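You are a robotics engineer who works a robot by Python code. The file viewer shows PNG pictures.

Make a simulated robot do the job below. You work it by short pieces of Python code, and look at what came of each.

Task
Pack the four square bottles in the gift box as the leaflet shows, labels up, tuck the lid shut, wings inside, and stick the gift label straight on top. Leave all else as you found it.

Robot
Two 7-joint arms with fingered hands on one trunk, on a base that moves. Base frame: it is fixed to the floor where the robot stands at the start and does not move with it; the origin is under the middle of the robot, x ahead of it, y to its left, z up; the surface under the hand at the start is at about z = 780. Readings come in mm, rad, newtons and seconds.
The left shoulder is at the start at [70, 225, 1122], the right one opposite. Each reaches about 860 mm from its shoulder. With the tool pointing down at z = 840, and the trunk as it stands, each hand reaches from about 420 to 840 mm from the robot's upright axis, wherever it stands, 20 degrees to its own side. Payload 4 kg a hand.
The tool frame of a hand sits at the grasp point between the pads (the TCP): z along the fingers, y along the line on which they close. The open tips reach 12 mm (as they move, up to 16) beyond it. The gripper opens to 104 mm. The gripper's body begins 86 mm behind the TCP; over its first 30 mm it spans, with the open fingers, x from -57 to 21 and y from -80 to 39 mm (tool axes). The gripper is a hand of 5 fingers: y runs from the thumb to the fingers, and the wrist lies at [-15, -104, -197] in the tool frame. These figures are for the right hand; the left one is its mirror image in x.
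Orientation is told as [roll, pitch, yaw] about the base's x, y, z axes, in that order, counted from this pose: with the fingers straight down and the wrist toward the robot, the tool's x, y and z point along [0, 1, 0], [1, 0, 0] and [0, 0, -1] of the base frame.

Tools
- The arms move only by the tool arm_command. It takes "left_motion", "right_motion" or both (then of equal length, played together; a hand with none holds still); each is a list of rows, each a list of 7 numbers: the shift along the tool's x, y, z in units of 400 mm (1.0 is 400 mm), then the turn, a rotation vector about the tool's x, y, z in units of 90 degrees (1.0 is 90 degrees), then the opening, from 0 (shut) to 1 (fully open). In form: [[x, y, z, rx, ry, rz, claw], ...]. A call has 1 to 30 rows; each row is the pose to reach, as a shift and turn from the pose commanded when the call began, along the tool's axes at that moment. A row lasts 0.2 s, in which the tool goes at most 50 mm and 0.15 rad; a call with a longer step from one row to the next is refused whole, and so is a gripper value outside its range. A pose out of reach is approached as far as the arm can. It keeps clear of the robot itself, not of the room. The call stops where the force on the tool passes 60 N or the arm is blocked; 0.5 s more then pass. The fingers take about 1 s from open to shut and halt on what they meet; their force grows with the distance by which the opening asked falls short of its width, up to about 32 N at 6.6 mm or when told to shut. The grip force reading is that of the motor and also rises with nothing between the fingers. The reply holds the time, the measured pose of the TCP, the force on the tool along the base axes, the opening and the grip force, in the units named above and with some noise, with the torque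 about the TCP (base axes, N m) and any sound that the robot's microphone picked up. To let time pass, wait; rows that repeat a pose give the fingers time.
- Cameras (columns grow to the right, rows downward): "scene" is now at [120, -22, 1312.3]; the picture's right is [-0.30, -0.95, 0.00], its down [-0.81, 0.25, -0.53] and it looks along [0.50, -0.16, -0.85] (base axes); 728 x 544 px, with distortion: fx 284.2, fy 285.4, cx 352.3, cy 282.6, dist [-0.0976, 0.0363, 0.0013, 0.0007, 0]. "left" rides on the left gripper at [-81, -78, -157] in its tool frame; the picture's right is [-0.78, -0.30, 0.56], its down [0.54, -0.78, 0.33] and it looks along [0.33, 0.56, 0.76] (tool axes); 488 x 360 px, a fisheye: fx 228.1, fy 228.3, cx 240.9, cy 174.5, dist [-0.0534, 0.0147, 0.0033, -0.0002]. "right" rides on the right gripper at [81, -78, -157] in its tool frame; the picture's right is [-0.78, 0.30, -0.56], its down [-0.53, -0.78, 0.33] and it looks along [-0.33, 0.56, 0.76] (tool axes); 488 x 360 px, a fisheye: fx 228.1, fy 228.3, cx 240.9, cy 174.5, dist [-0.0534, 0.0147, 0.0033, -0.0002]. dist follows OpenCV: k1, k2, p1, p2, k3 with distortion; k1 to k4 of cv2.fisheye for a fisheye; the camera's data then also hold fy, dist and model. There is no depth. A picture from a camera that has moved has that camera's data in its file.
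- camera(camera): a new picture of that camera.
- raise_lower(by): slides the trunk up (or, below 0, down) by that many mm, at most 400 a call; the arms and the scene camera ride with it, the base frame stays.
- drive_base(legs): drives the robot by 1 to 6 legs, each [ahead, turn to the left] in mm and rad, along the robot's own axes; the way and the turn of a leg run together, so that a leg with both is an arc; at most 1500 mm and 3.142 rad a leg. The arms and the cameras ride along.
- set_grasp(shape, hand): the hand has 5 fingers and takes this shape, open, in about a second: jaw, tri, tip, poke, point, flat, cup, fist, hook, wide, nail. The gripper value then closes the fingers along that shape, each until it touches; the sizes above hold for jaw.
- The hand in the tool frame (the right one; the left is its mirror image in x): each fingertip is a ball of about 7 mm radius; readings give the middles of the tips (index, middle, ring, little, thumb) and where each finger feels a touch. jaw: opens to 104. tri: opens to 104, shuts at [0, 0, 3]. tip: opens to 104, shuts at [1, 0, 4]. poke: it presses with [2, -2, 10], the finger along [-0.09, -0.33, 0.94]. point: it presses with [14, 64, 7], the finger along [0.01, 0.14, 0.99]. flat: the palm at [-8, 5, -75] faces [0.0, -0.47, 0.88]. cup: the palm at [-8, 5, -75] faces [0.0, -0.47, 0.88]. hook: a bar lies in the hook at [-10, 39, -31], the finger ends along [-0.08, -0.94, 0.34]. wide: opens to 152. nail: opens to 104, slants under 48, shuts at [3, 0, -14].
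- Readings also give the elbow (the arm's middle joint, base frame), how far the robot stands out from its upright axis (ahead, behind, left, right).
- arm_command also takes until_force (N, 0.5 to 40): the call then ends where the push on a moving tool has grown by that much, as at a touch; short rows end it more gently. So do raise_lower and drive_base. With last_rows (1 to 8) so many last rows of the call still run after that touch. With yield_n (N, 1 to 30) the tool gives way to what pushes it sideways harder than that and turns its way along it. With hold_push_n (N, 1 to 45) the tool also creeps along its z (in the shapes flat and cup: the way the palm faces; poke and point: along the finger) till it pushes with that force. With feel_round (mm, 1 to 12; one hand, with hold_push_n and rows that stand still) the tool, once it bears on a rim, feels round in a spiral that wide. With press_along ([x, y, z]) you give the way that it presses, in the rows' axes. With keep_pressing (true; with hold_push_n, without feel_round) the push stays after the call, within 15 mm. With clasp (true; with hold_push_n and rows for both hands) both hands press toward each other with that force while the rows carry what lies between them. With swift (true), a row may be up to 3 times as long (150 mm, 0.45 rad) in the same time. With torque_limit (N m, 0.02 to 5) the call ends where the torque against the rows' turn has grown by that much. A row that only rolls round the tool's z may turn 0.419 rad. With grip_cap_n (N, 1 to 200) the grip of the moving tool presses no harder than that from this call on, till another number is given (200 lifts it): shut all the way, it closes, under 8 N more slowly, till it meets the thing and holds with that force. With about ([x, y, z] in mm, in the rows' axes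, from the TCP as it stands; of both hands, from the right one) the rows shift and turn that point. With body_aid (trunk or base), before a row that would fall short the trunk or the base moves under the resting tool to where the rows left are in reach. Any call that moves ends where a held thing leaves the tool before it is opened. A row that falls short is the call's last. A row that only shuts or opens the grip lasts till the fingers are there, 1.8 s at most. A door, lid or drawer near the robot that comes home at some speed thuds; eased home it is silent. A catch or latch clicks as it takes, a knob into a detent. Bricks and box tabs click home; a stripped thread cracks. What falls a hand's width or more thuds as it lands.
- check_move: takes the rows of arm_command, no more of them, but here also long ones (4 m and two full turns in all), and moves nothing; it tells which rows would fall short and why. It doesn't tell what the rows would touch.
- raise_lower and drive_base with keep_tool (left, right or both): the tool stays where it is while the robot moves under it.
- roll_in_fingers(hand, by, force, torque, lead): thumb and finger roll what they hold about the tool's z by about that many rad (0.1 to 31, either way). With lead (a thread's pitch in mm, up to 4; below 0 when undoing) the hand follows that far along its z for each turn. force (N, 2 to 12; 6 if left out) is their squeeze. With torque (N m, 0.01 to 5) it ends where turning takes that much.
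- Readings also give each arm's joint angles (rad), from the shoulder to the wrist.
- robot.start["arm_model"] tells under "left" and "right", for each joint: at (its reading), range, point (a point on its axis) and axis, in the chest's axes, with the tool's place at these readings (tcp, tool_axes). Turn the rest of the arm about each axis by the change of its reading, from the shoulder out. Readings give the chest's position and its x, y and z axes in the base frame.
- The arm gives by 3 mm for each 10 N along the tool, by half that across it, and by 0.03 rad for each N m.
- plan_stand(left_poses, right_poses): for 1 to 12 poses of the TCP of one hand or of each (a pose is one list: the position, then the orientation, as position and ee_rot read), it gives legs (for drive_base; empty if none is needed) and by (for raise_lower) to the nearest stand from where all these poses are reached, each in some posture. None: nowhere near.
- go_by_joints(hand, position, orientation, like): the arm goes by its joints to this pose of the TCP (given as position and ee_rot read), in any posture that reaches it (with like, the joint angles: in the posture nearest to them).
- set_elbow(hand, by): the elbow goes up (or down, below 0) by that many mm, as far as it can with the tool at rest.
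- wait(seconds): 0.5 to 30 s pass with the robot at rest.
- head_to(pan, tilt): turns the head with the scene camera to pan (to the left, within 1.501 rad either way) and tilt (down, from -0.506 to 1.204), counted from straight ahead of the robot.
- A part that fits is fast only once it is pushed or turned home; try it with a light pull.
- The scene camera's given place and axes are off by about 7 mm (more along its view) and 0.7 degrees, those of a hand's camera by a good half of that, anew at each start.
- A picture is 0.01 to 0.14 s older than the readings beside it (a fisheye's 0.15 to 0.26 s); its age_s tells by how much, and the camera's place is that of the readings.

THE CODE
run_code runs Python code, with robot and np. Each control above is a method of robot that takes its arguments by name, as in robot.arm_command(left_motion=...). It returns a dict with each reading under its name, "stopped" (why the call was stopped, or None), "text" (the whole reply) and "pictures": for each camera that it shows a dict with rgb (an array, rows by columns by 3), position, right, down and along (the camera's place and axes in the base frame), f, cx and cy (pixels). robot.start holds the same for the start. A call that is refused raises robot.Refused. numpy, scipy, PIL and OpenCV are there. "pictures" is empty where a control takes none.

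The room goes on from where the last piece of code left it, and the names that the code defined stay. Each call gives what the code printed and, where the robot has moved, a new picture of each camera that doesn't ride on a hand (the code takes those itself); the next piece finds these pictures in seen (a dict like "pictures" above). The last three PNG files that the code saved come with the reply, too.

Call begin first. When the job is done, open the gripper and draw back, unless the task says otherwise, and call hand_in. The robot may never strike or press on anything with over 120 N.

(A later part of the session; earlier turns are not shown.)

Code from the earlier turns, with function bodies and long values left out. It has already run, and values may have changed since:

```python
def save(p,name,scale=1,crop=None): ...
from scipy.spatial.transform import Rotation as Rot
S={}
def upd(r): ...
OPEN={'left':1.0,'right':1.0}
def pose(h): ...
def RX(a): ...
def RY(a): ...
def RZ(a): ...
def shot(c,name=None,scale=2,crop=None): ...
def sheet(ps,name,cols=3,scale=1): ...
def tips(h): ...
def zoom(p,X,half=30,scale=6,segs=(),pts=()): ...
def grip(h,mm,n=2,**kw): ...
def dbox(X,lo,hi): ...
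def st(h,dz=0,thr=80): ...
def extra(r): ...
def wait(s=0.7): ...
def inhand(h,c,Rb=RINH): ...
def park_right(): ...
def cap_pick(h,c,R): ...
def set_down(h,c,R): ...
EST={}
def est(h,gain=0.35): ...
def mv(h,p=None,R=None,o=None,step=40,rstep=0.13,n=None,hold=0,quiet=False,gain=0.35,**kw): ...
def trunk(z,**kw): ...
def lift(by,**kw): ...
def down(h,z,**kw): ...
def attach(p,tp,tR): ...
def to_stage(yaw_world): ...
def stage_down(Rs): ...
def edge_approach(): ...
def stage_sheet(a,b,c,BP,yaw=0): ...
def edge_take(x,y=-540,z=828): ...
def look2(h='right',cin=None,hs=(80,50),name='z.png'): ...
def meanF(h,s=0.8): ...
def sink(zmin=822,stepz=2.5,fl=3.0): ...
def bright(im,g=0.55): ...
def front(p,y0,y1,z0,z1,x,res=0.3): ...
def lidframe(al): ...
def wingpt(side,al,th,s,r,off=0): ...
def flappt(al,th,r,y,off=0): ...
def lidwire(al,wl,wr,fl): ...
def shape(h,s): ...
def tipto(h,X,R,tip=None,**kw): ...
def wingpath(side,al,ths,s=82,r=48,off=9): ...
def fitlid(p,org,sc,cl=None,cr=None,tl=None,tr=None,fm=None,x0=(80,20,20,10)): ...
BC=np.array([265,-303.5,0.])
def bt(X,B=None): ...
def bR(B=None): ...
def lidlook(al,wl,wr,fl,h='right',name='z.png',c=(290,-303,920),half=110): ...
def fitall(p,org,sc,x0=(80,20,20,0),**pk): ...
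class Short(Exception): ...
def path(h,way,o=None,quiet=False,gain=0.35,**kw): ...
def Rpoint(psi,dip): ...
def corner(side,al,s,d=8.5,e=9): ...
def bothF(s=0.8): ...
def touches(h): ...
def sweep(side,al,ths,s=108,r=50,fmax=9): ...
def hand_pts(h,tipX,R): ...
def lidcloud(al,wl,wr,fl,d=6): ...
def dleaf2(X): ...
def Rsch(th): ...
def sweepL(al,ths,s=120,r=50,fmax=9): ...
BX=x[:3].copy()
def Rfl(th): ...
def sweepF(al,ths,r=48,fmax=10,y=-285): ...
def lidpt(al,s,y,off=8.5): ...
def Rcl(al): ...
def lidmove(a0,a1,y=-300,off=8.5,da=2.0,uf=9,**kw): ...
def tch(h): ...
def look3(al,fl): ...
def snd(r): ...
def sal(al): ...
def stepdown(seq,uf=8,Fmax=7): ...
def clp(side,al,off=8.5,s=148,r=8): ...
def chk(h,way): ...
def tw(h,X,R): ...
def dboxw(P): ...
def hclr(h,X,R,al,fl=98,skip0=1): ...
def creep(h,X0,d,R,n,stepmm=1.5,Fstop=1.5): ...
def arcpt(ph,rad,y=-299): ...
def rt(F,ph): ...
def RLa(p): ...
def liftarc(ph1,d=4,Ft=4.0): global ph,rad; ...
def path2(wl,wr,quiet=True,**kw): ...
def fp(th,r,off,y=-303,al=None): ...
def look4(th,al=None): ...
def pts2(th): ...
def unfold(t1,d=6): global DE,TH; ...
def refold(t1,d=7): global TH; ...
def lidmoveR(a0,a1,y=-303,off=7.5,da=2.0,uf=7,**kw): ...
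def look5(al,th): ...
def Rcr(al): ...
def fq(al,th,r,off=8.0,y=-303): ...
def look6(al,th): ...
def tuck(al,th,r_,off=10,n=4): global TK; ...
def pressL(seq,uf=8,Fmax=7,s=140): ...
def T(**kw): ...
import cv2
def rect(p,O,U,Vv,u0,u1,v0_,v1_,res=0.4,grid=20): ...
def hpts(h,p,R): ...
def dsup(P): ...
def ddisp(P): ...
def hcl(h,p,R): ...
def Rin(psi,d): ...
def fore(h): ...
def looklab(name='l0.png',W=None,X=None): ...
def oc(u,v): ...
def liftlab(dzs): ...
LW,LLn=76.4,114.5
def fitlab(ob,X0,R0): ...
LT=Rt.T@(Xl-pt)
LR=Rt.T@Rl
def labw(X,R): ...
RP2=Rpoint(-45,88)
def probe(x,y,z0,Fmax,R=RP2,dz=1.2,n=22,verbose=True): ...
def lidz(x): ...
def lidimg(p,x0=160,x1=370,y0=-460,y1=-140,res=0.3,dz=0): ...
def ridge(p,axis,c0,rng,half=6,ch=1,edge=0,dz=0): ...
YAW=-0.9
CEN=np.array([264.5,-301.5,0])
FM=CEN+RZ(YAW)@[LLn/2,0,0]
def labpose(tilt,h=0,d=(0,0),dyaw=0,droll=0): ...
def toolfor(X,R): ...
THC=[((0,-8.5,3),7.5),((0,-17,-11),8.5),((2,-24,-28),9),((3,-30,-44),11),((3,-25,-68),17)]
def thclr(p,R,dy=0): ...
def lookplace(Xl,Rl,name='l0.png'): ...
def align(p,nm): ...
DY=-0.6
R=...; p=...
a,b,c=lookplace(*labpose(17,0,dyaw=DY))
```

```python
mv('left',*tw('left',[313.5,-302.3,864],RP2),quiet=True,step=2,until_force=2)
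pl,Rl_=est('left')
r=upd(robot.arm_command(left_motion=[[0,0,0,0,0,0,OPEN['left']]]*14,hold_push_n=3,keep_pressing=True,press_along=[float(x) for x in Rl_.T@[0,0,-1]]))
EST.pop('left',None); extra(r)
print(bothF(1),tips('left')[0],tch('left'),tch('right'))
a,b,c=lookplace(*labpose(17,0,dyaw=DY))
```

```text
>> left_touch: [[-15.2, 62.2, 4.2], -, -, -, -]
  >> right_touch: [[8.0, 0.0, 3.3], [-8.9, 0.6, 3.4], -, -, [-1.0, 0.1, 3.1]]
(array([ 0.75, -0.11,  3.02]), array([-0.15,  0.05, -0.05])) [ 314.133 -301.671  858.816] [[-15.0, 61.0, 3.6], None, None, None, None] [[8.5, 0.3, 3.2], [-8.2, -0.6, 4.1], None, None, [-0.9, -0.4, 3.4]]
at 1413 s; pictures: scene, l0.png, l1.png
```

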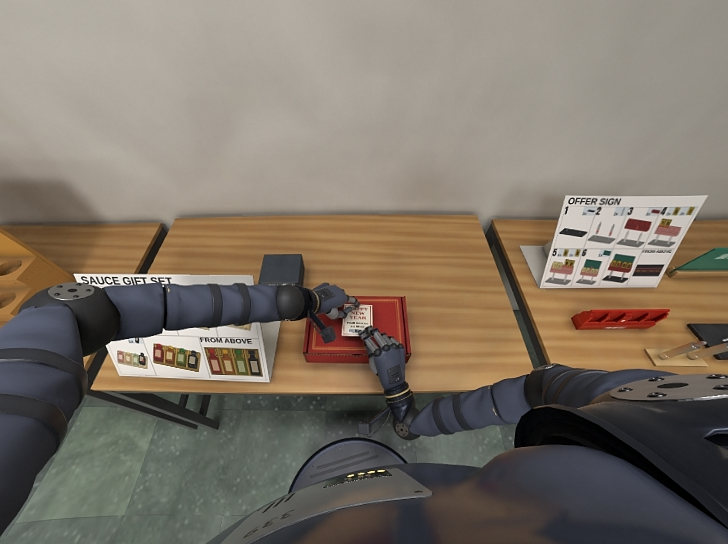

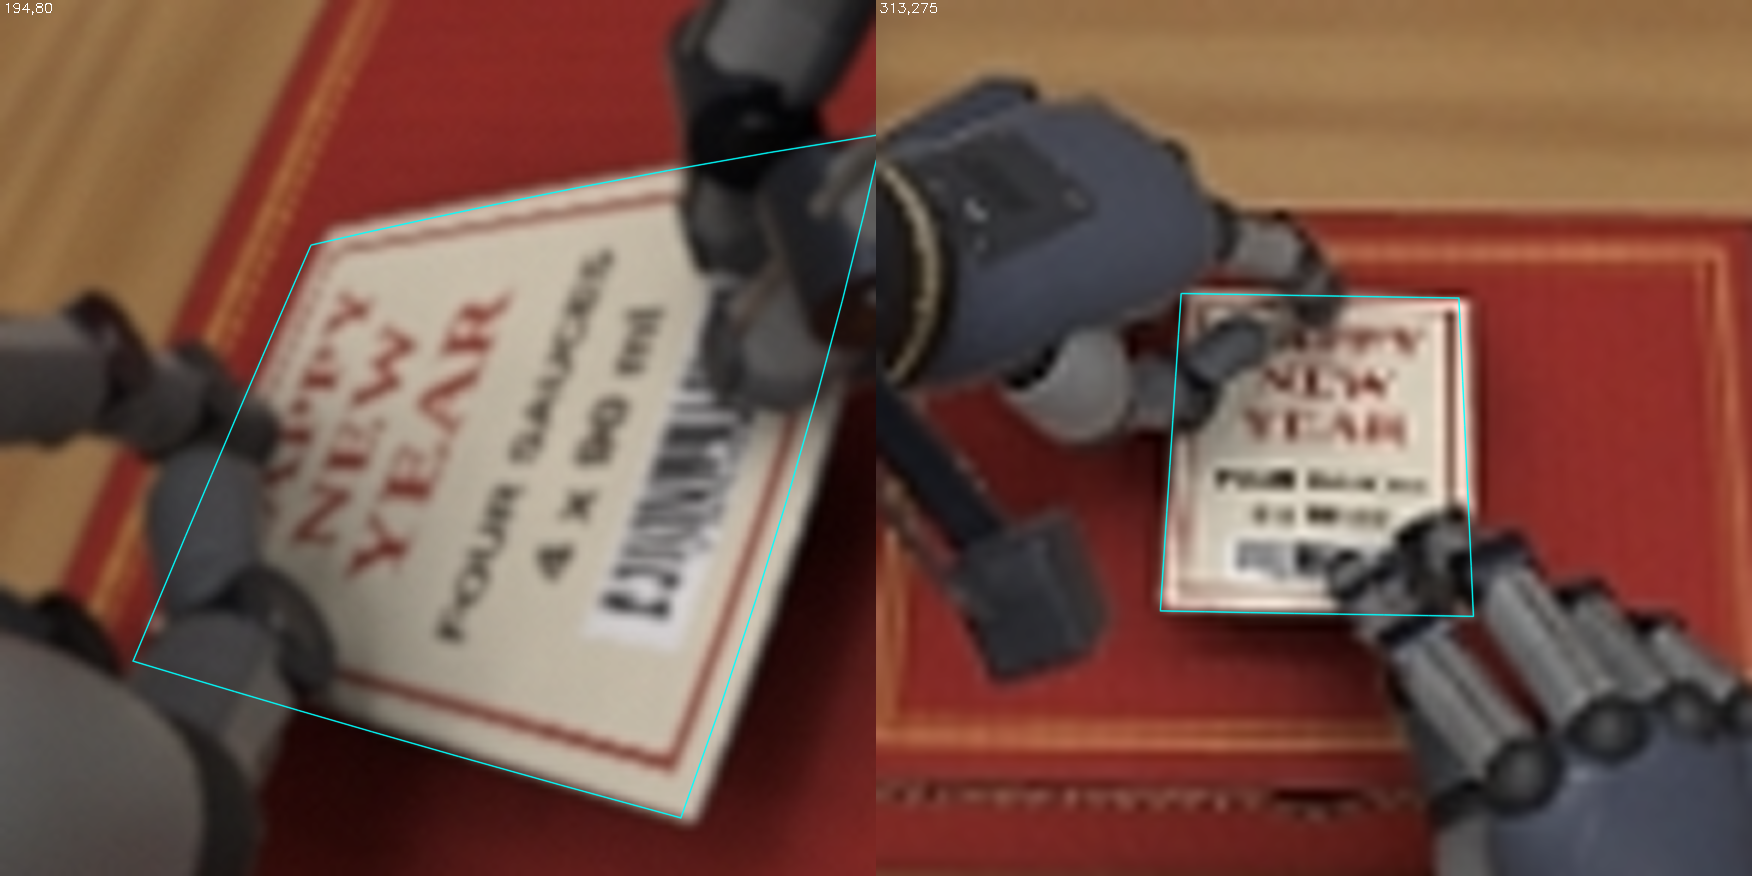

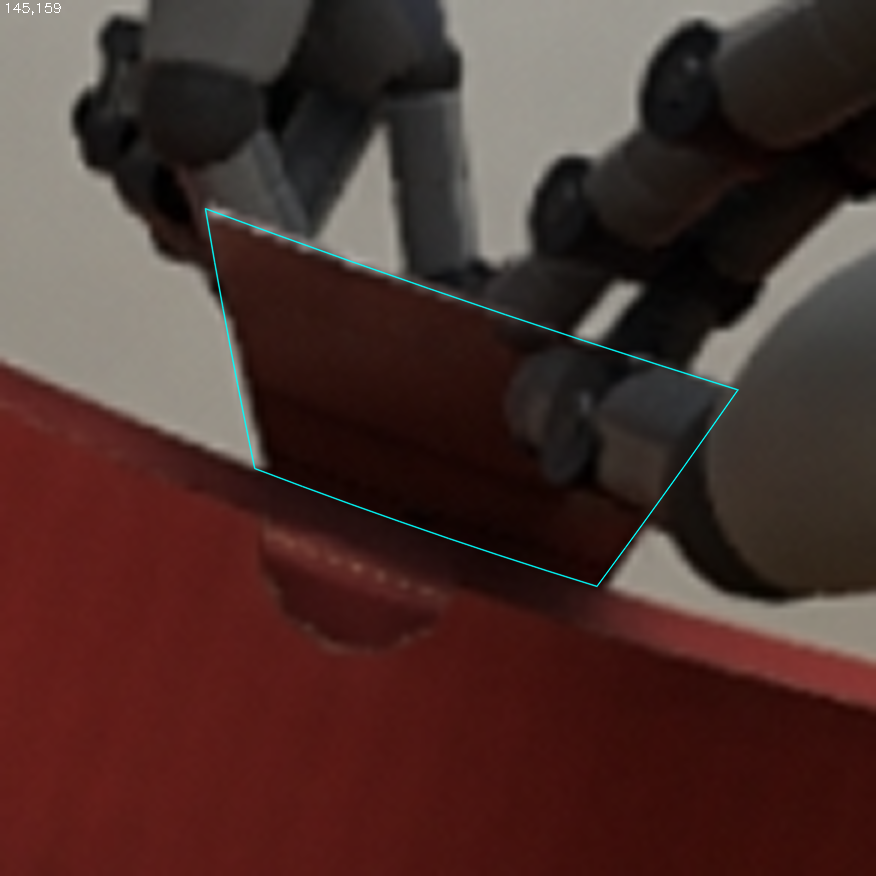

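```python
p0,R0=est('right')
TT=np.array([0,-14.5,3.])
T0=p0+R0@TT; T1=np.array([213.0,T0[1],lidz(213)+11]); R1=Rpoint(28,41)
way=[]
for t in np.linspace(0,1,13)[1:]:
    R=R0@Rot.from_rotvec(Rot.from_matrix(R0.T@R1).as_rotvec()*min(1,t*1.15)).as_matrix(); T=T0+(T1-T0)*t
    way.append((T-R@TT,R))
print(T0,T1,thclr(p0,R0,-6)[0])
for p,R in way[1::2]: print(thclr(p,R,-6)[0], hcl('right',p,R)['table'])
print(chk('right',way))
grip('right',14,n=3)
print(bothF(1),tips('left')[0],tips('right')[4],tch('right'))
r=path('right',way[:6],quiet=True,until_force=3); print(r['stopped'],bothF(1),tips('left')[0],tips('right')[4],tch('right'))
a,b,c=lookplace(*labpose(11,0,dyaw=DY))
```

```text
[ 216.359 -315.052  867.877] [ 213.    -315.052  857.086] [14.2  9.7  3.3  3.9 19.9]
[12.4  9.3  4.3  6.3 22.5] 26
[10.6  9.   5.5  8.6 25.1] 44
[ 8.8  8.6  6.7 10.8 27.8] 63
[ 7.1  8.3  7.9 13.  30.3] 71
[ 5.3  7.9  9.  15.1 32.7] 69
[ 3.5  6.5  7.9 14.4 32.2] 68
every row is in reach
  >> left_touch: [[-14.5, 60.9, 5.3], -, -, -, -]
right pos [217.7, -316.9, 882.7] rpy [0.523, -1.297, -0.08] F [1.4, -0.5, 0.2] gap 12.7 grip 0.0 stop None
  tips [[9.4, 14.4, 3.8], [-8.6, 14.3, 4.2], [-24.9, -6.9, -54.6], [-36.1, -7.9, -62.3], [-0.3, -15.4, 2.6]]
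(array([ 0.57, -0.33,  2.74]), array([-0.02, -0.23, -0.2 ])) [ 313.899 -301.292  858.659] [ 215.838 -315.617  867.224] [None, None, None, None, None]
None (array([ 0.64, -0.3 ,  2.2 ]), array([-0.07,  0.24, -0.26])) [ 313.209 -301.052  857.469] [ 213.635 -315.866  862.007] [None, None, None, None, [-0.9, -8.3, 0.2]]
at 1420 s; pictures: scene, l0.png, l1.png
```

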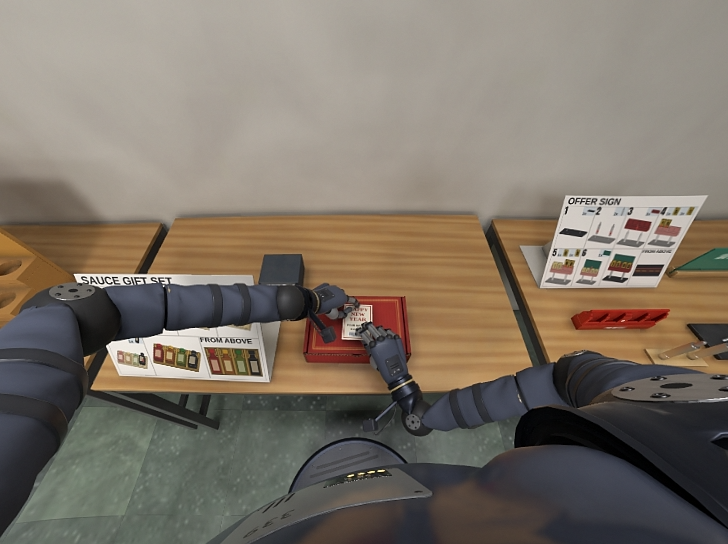

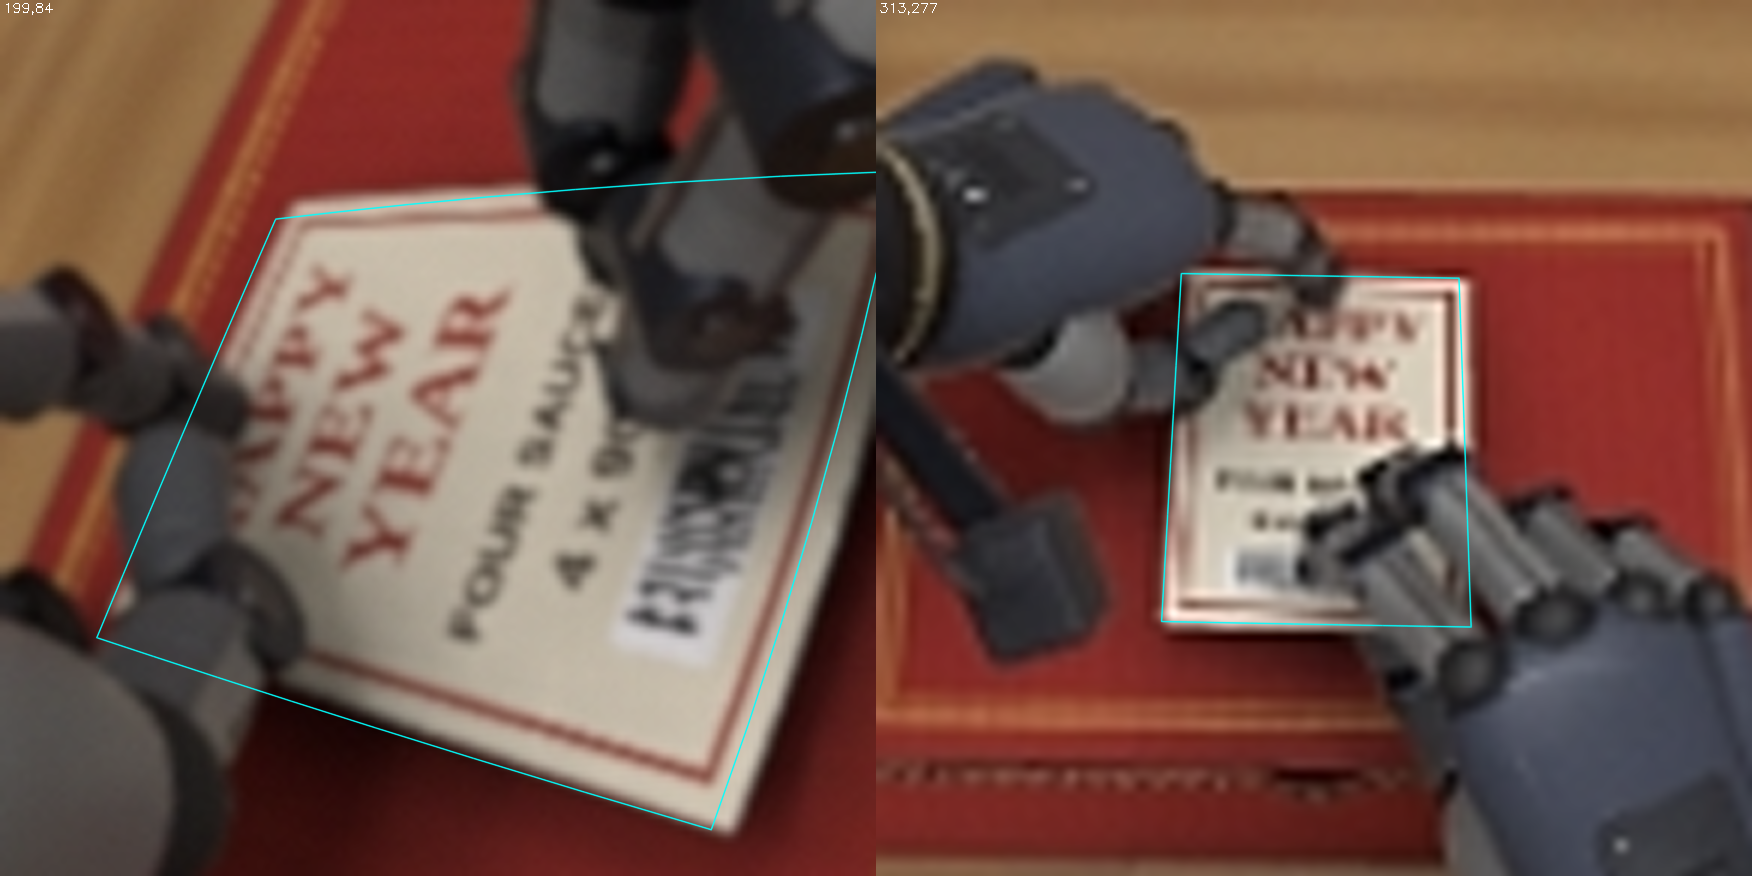

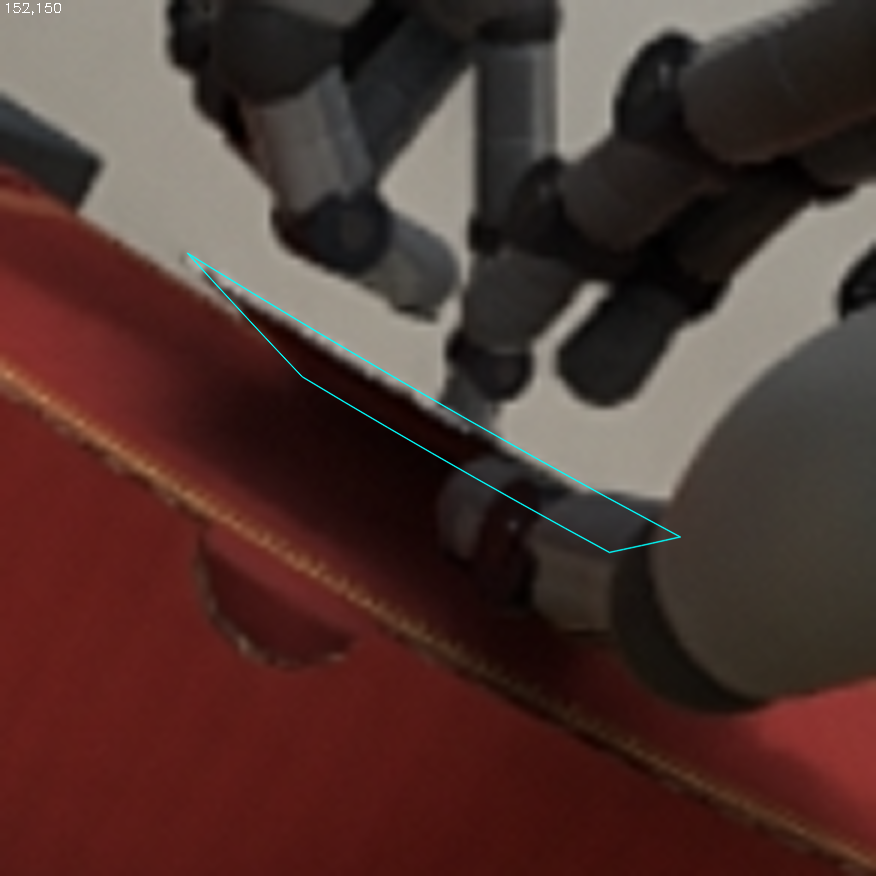

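```python
r=path('right',way[6:],quiet=True,until_force=3); print(r['stopped'],bothF(1),tips('left')[0],tips('right')[[0,1,4]],tch('right'),snd(r))
pe,Re=way[-1]
for dx in (4,8,11,14,17,21):
    r=mv('right',pe+[-dx,0,0.5],Re,quiet=True,step=1.5,until_force=3)
    F=bothF(0.8); print(dx,r['stopped'],F,tips('left')[0].round(1),tips('right')[4].round(1),tch('right'),snd(r))
    if r['stopped']: break
a,b,c=lookplace(*labpose(-2.2,0,dyaw=DY))
```

```text
None (array([0.19, 0.24, 3.54]), array([ 0.02, -0.19,  0.08])) [ 312.537 -300.549  857.498] [[ 226.352 -297.835  878.109]
 [ 235.039 -313.6    877.7  ]
 [ 212.833 -315.955  856.372]] [None, None, None, None, [1.8, -15.6, 3.0]] []
4 None (array([-0.21,  0.33,  3.34]), array([ 0.  , -0.17, -0.06])) [ 312.6 -301.1  856.6] [ 207.2 -315.9  857.8] [None, None, None, None, None] []
8 None (array([ 0.6, -0.4,  2.7]), array([-0.44, -0.03, -0.32])) [ 312.9 -300.8  857.1] [ 203.2 -315.5  855.6] [None, None, None, None, None] []
11 None (array([ 0.18, -0.17,  2.97]), array([-0.02,  0.18,  0.06])) [ 312.3 -300.9  856.7] [ 201.4 -316.   857.9] [None, None, None, None, None] []
14 None (array([0.03, 0.11, 2.05]), array([-0.17, -0.14,  0.04])) [ 312.  -298.8  856.5] [ 199.6 -316.1  857.5] [None, None, None, None, None] []
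17 None (array([-0.56,  1.06,  2.38]), array([ 0.2 ,  0.35, -0.05])) [ 312.3 -300.3  855.4] [ 196.9 -315.8  857.3] [None, None, None, None, None] []
21 None (array([-0.48,  0.69,  2.96]), array([ 0.17, -0.13, -0.14])) [ 312.1 -300.3  855.1] [ 190.1 -315.7  858.5] [None, None, None, None, None] []
at 1434 s; pictures: scene, l0.png, l1.png
```

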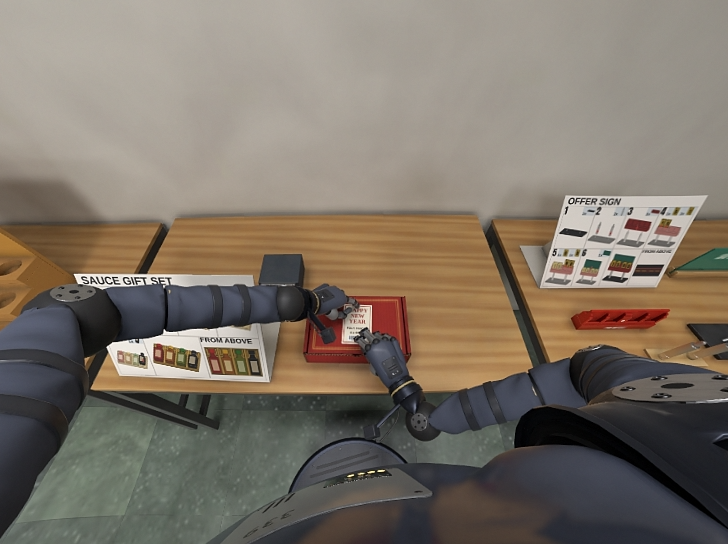

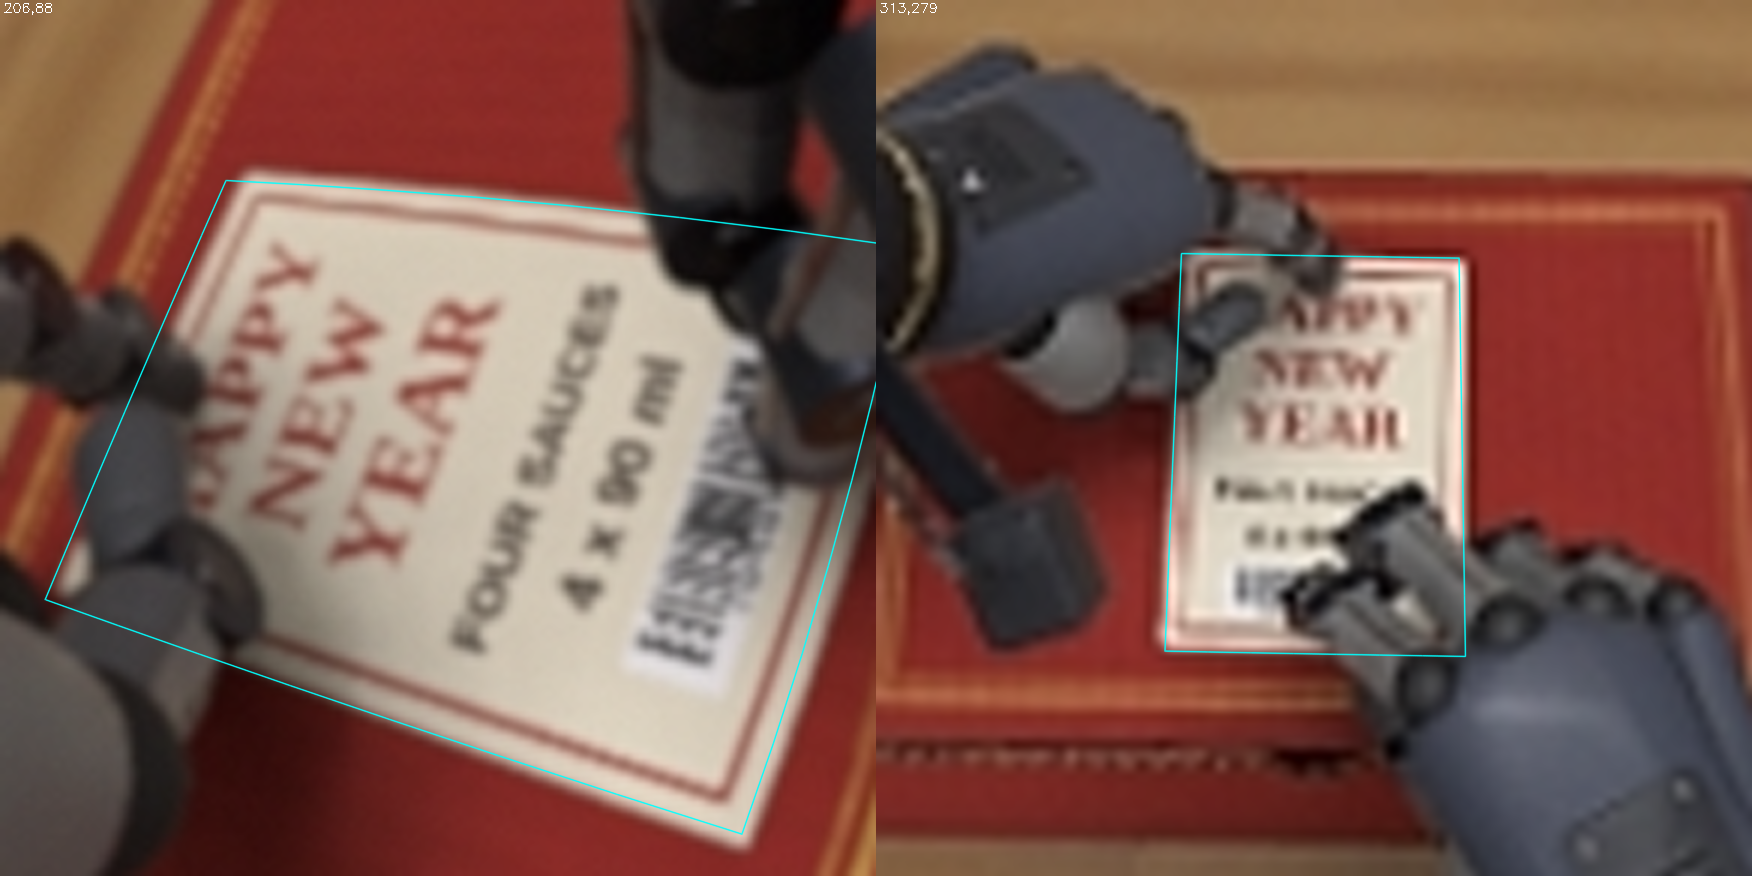

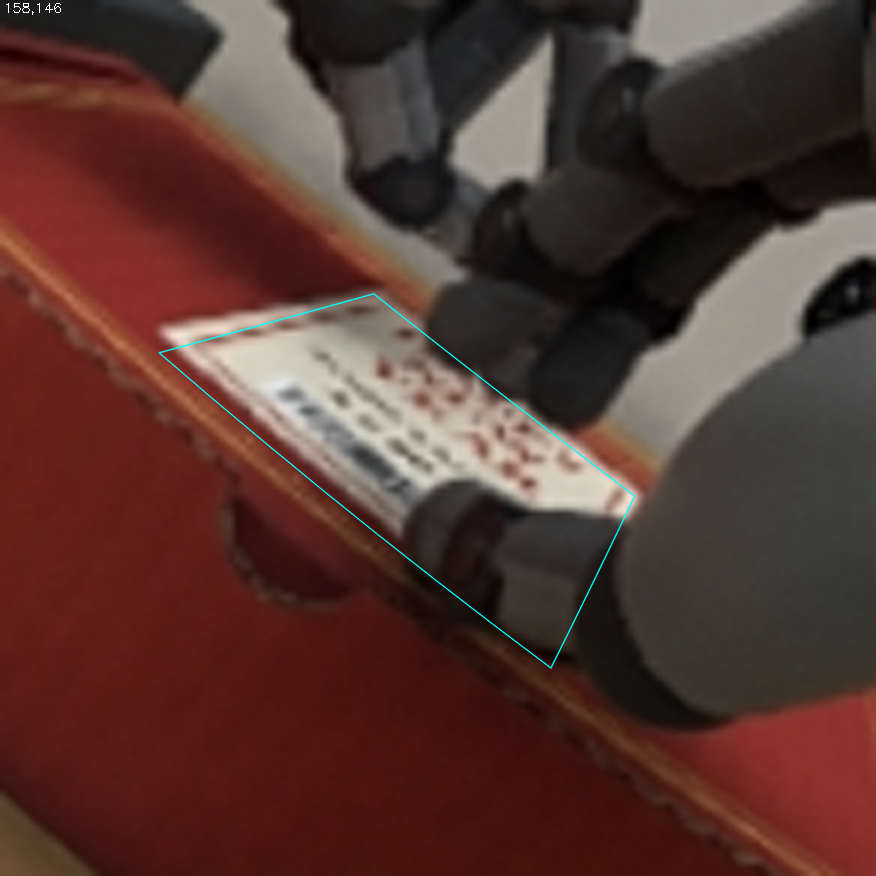

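```python
print(pose('right'), pose('left'))
print(tips('right')); print(tips('left'))
```

```text
(array([ 196.6, -311.6,  871.6]), array([[-0.466,  0.583,  0.666],
       [ 0.885,  0.307,  0.35 ],
       [-0.001,  0.753, -0.658]])) (array([ 278.3, -245.7,  853.1]), array([[ 0.709,  0.704,  0.032],
       [ 0.705, -0.709, -0.026],
       [ 0.005,  0.041, -0.999]]))
[[ 203.144 -297.53   879.929]
 [ 211.732 -313.351  879.602]
 [ 167.794 -354.864  902.376]
 [ 167.295 -367.779  906.701]
 [ 189.952 -315.672  858.609]]
[[ 312.225 -300.308  855.498]
 [ 277.578 -233.166  909.104]
 [ 287.504 -219.371  916.279]
 [ 294.767 -210.816  919.999]
 [ 287.325 -278.827  881.364]]
at 1434 s; pictures: none, as the robot has not moved
```

```python
p,R=pose('right')
w=[(p+np.array([-14,-7,3]),R),(p+np.array([-20,-14,35]),R),(p+np.array([-10,-60,70]),R),(np.array([230,-480,990.]),R)]
print(chk('right',w))
for a,b in w:
    r=mv('right',a,b,quiet=True,until_force=8)
    print(pose('right')[0].round(),r['stopped'],tch('right'),snd(r))
st('right')
ps=shot('scene','s.png',2)
im,xs,ys=lidimg(ps); cv2.imwrite('lid.png',im[...,::-1])
print(bothF(0.5))
```

```text
every row is in reach
[ 182. -318.  875.] None [None, None, None, None, None] []
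[ 175. -324.  909.] None [None, None, None, None, None] []
[ 186. -371.  939.] None [None, None, None, None, None] []
[ 230. -480.  990.] None [None, None, None, None, None] []
  q [0.326, 1.407, -1.571, 2.145, -1.47, -1.126, 2.409] elbow [20.6, -802.3, 1274.6] chest z 1339.4 {}
(array([-0.09,  0.04,  2.57]), array([0.47, 0.09, 0.13]))
at 1446 s; pictures: scene, s.png, lid.png
```

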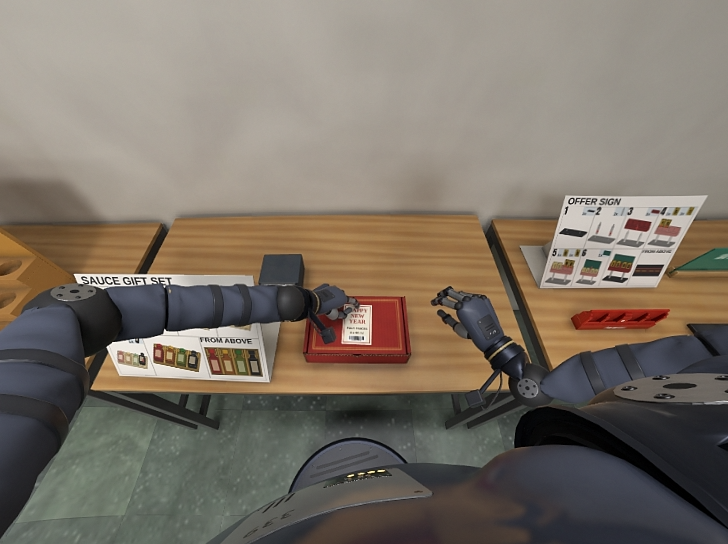

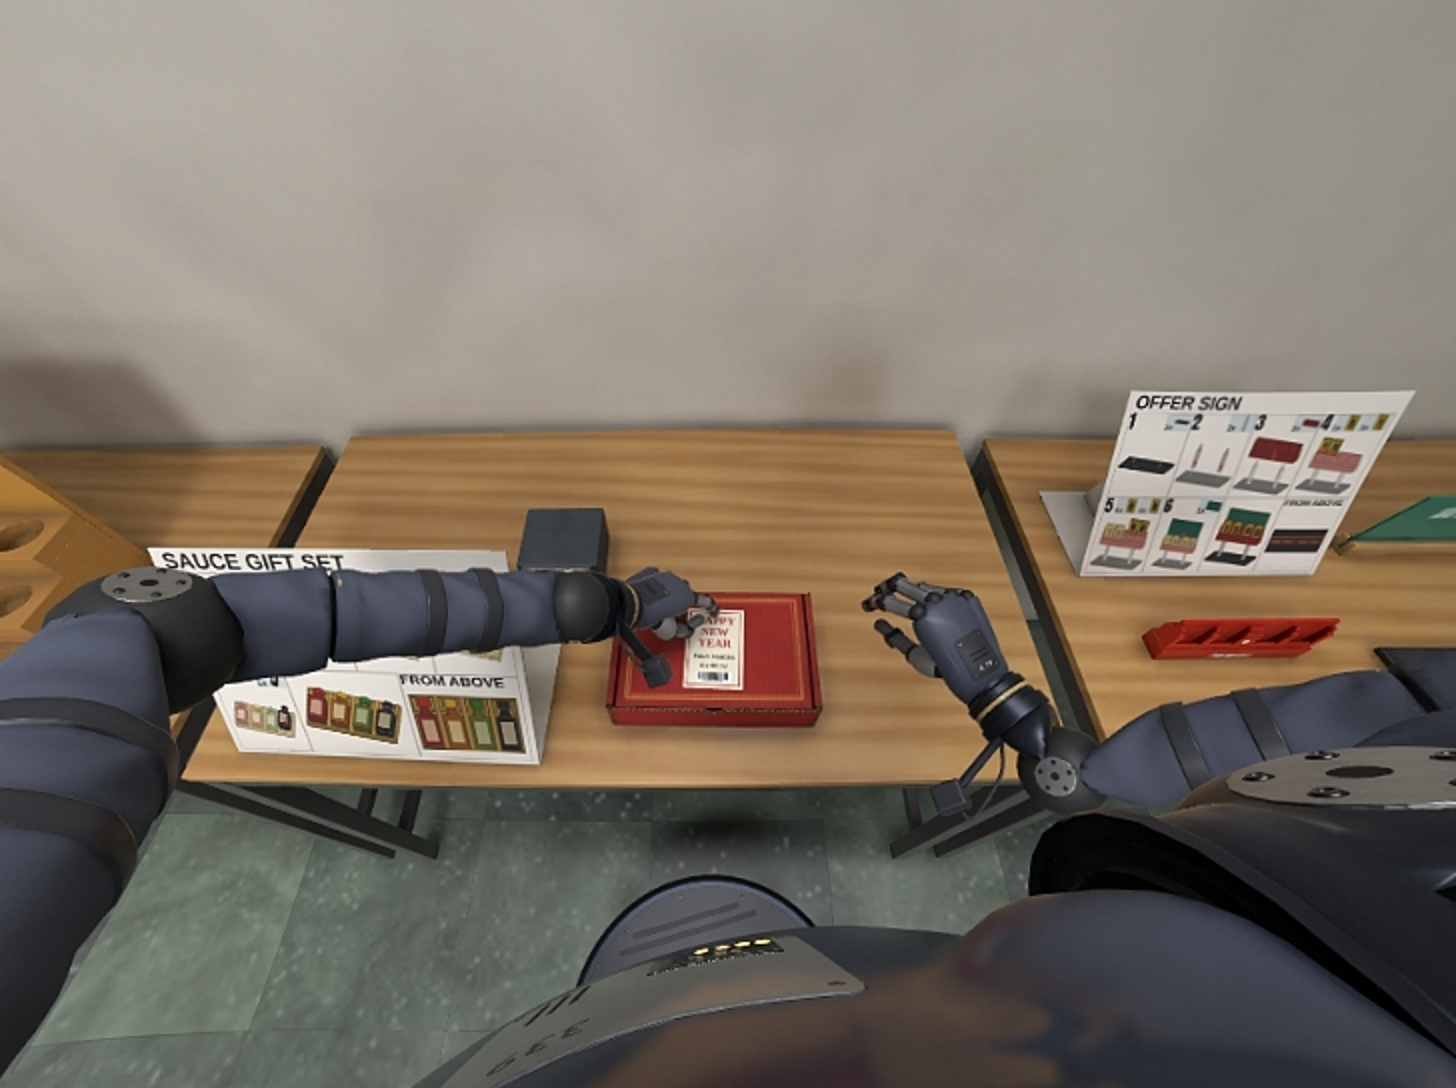

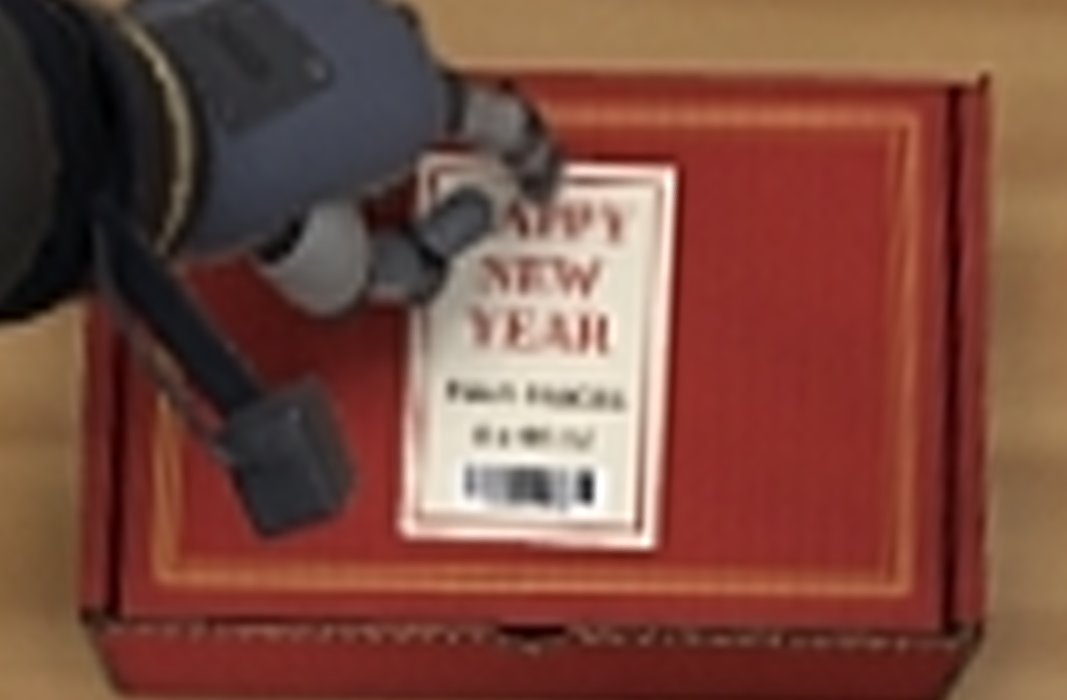

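```python
pl=shot('left','l0.png',2)
pr=shot('right','r0.png',2)
print(pl['position'],pr['position'],pr['along'])
im,xs,ys=lidimg(pl); cv2.imwrite('lid.png',im[...,::-1])
```

```text
[ 160.  -244.3 1007.1] [  43.1 -487.8 1034.1] [ 0.986  0.142 -0.083]
at 1446 s; pictures: l0.png, r0.png, lid.png
```

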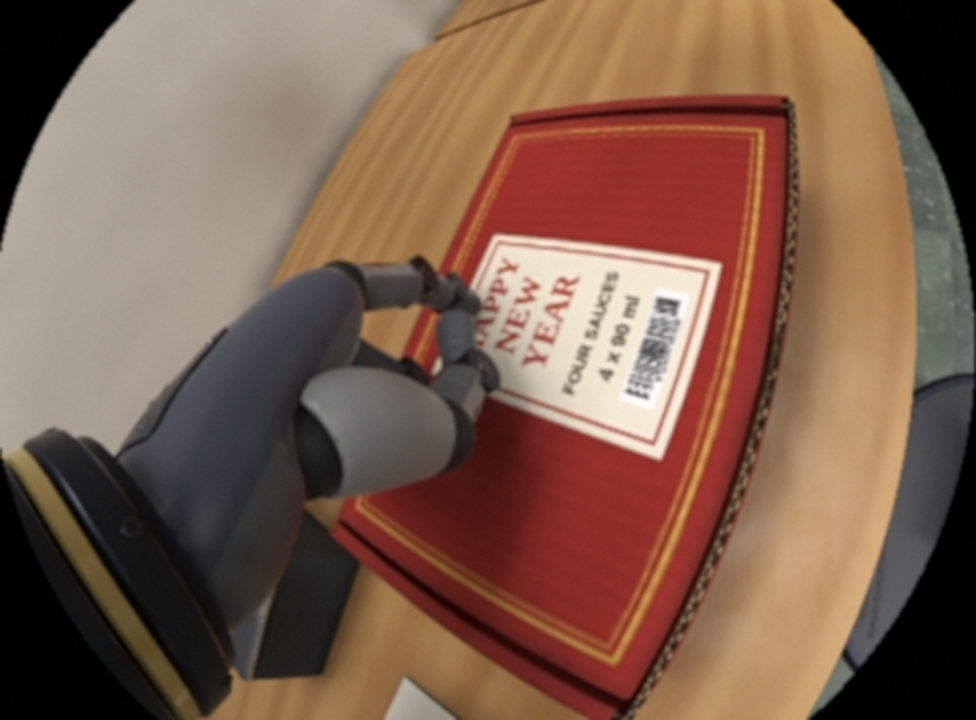

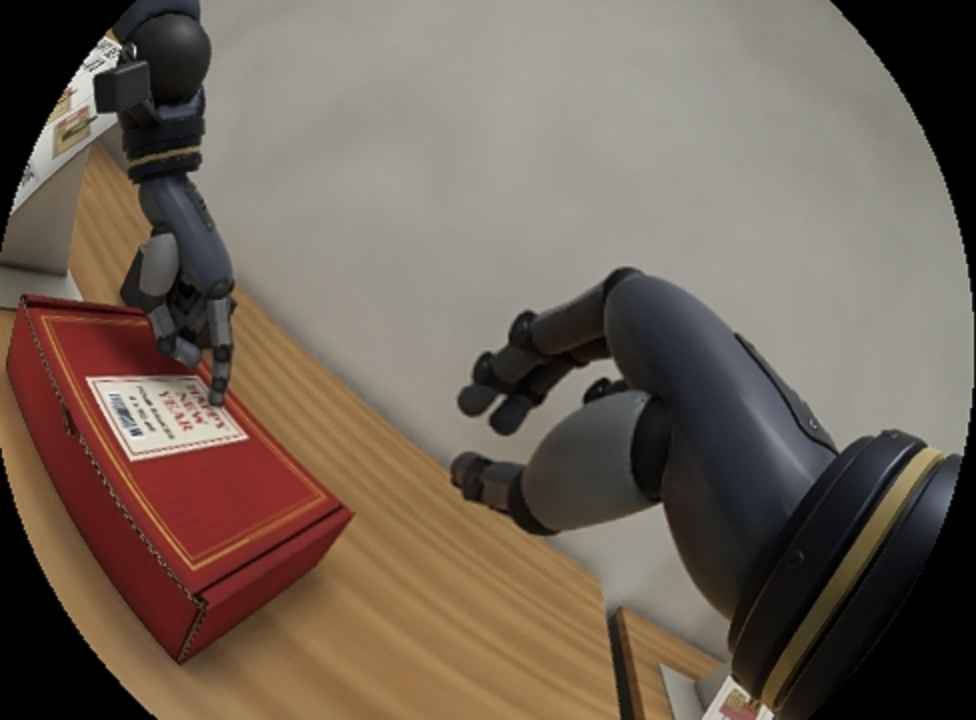

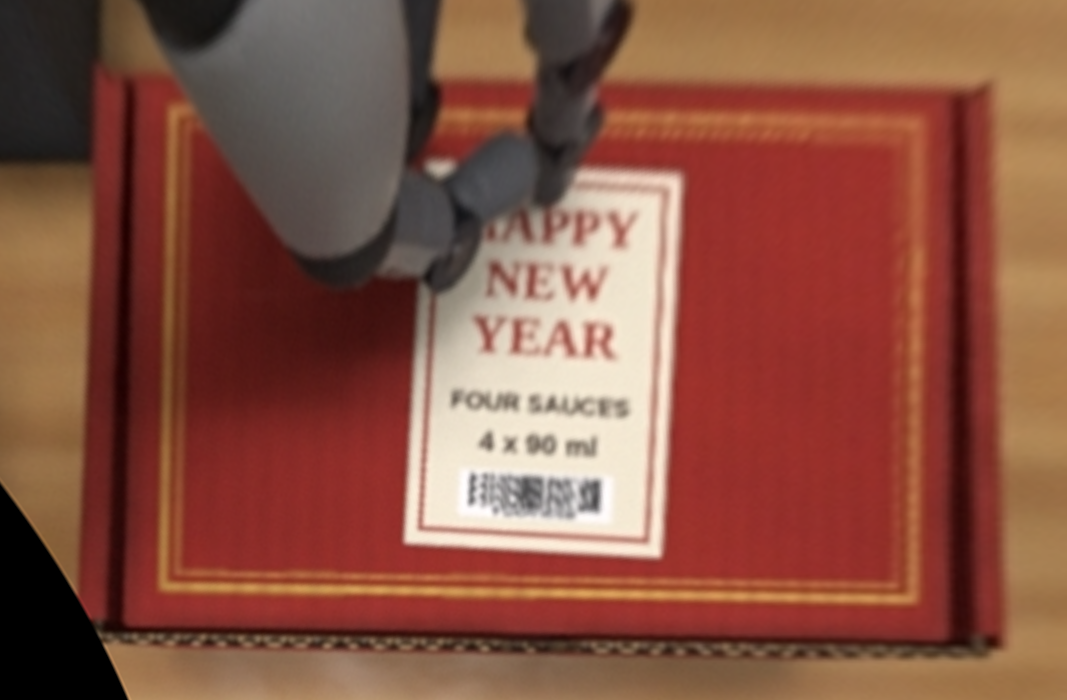

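```python
def meas(p,nm):
    out={}
    for key,(axis,c0,rng,half,ch,edge) in dict(
        fr_front=(0,192.5,(-400,-205),3.2,1,0), fr_left=(1,-190,(205,320),3.5,1,0), fr_right=(1,-414,(205,320),3.5,1,0),
        lb_near=(0,205,(-330,-272),4,2,1), lb_right=(1,-341.5,(212,312),6,2,1), lb_left=(1,-264,(212,275),5,2,-1)).items():
        try:
            k,a,e=ridge(p,axis,c0,rng,half,ch=ch,edge=edge)
            out[key]=(round(float(np.polyval(k,np.mean(rng))),1),a,e)
        except Exception as ex: out[key]=str(ex)
    print(nm,out)
    return out
meas(pl,'left'); meas(ps,'scene'); meas(pr,'right')
```

```text
left {'fr_front': (192.2, np.float64(-0.96), 0.06), 'fr_left': (-190.3, np.float64(-1.2), 0.05), 'fr_right': (-414.5, np.float64(-0.6), 0.12), 'lb_near': (204.9, np.float64(-2.85), 0.15), 'lb_right': (-340.7, np.float64(-1.82), 0.31), 'lb_left': (-264.3, np.float64(-0.87), 0.26)}
scene {'fr_front': (194.3, np.float64(-0.36), 0.05), 'fr_left': (-190.3, np.float64(-1.99), 1.35), 'fr_right': (-412.5, np.float64(-0.8), 0.18), 'lb_near': (207.1, np.float64(-3.45), 0.37), 'lb_right': (-339.8, np.float64(-3.16), 0.22), 'lb_left': (-262.0, np.float64(-2.97), 0.4)}
right {'fr_front': (195.0, np.float64(-0.43), 0.18), 'fr_left': (-189.2, np.float64(-1.53), 1.07), 'fr_right': (-412.4, np.float64(-1.09), 0.05), 'lb_near': (208.1, np.float64(-1.88), 0.21), 'lb_right': (-338.9, np.float64(-3.63), 0.27), 'lb_left': (-262.1, np.float64(-1.29), 1.22)}
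at 1446 s; pictures: none, as the robot has not moved
```

```python
shape('right','point')
RQ=Rpoint(55,80)
way=[tw('right',[225,-400,940],RQ),tw('right',[222,-310,900],RQ),tw('right',[222,-303,868],RQ),tw('right',[222,-308,852],RQ)]
print(chk('right',way))
print(tips('right'),tips('left')[0],bothF(0.5))
```

```text
>> left_touch: [[-14.0, 63.7, 5.0], -, -, -, -]
[[13.0, 63.9, -1.5], [-9.7, -7.6, -55.0], [-24.9, -10.0, -59.1], [-37.3, -8.5, -60.1], [18.0, 33.0, -27.1]] 0.1
every row is in reach
[[ 259.921 -449.332 1038.92 ]
 [ 193.249 -510.126 1020.25 ]
 [ 196.206 -525.749 1021.139]
 [ 202.194 -536.61  1022.927]
 [ 222.551 -463.374 1032.482]] [ 312.623 -300.406  855.761] (array([-0.27,  0.45,  2.32]), array([-0.18,  0.29, -0.1 ]))
at 1448 s; pictures: scene
```

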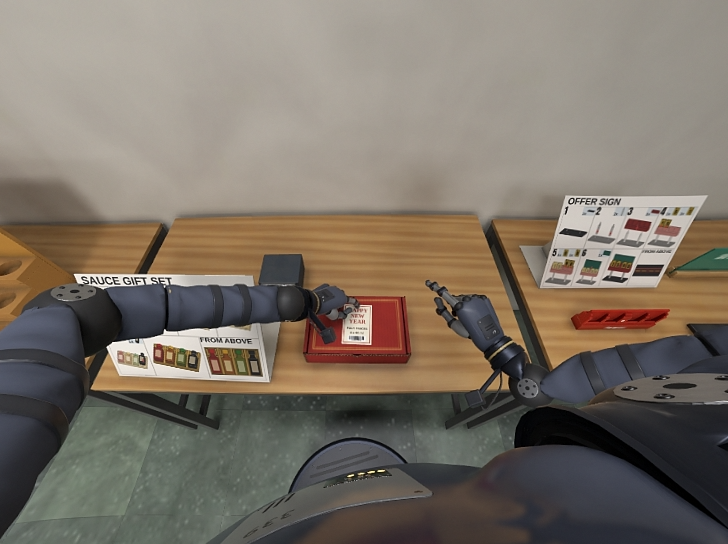

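```python
for a,b in way[:3]:
    r=mv('right',a,b,quiet=True,until_force=8)
    print(tips('right')[0].round(1),r['stopped'],tch('right'),snd(r))
st('right')
pl=shot('left','l0.png',2); pr=shot('right','r0.png',2)
print(bothF(0.5))
```

```text
[ 224.3 -400.9  935.9] None [None, None, None, None, None] []
[ 221.8 -311.7  897.8] None [None, None, None, None, None] []
[ 223.8 -301.9  865.5] None [None, None, None, None, None] []
  q [0.712, 1.07, -1.696, 2.007, -0.232, -0.461, 1.274] elbow [99.0, -738.1, 1204.6] chest z 1338.7 {'lid': ('thumb', -13), 'table': ('thumb', 56), 'box': ('thumb', -14)}
(array([-0.5 , -0.23,  3.  ]), array([ 0.09,  0.33, -0.21]))
at 1459 s; pictures: scene, l0.png, r0.png
```

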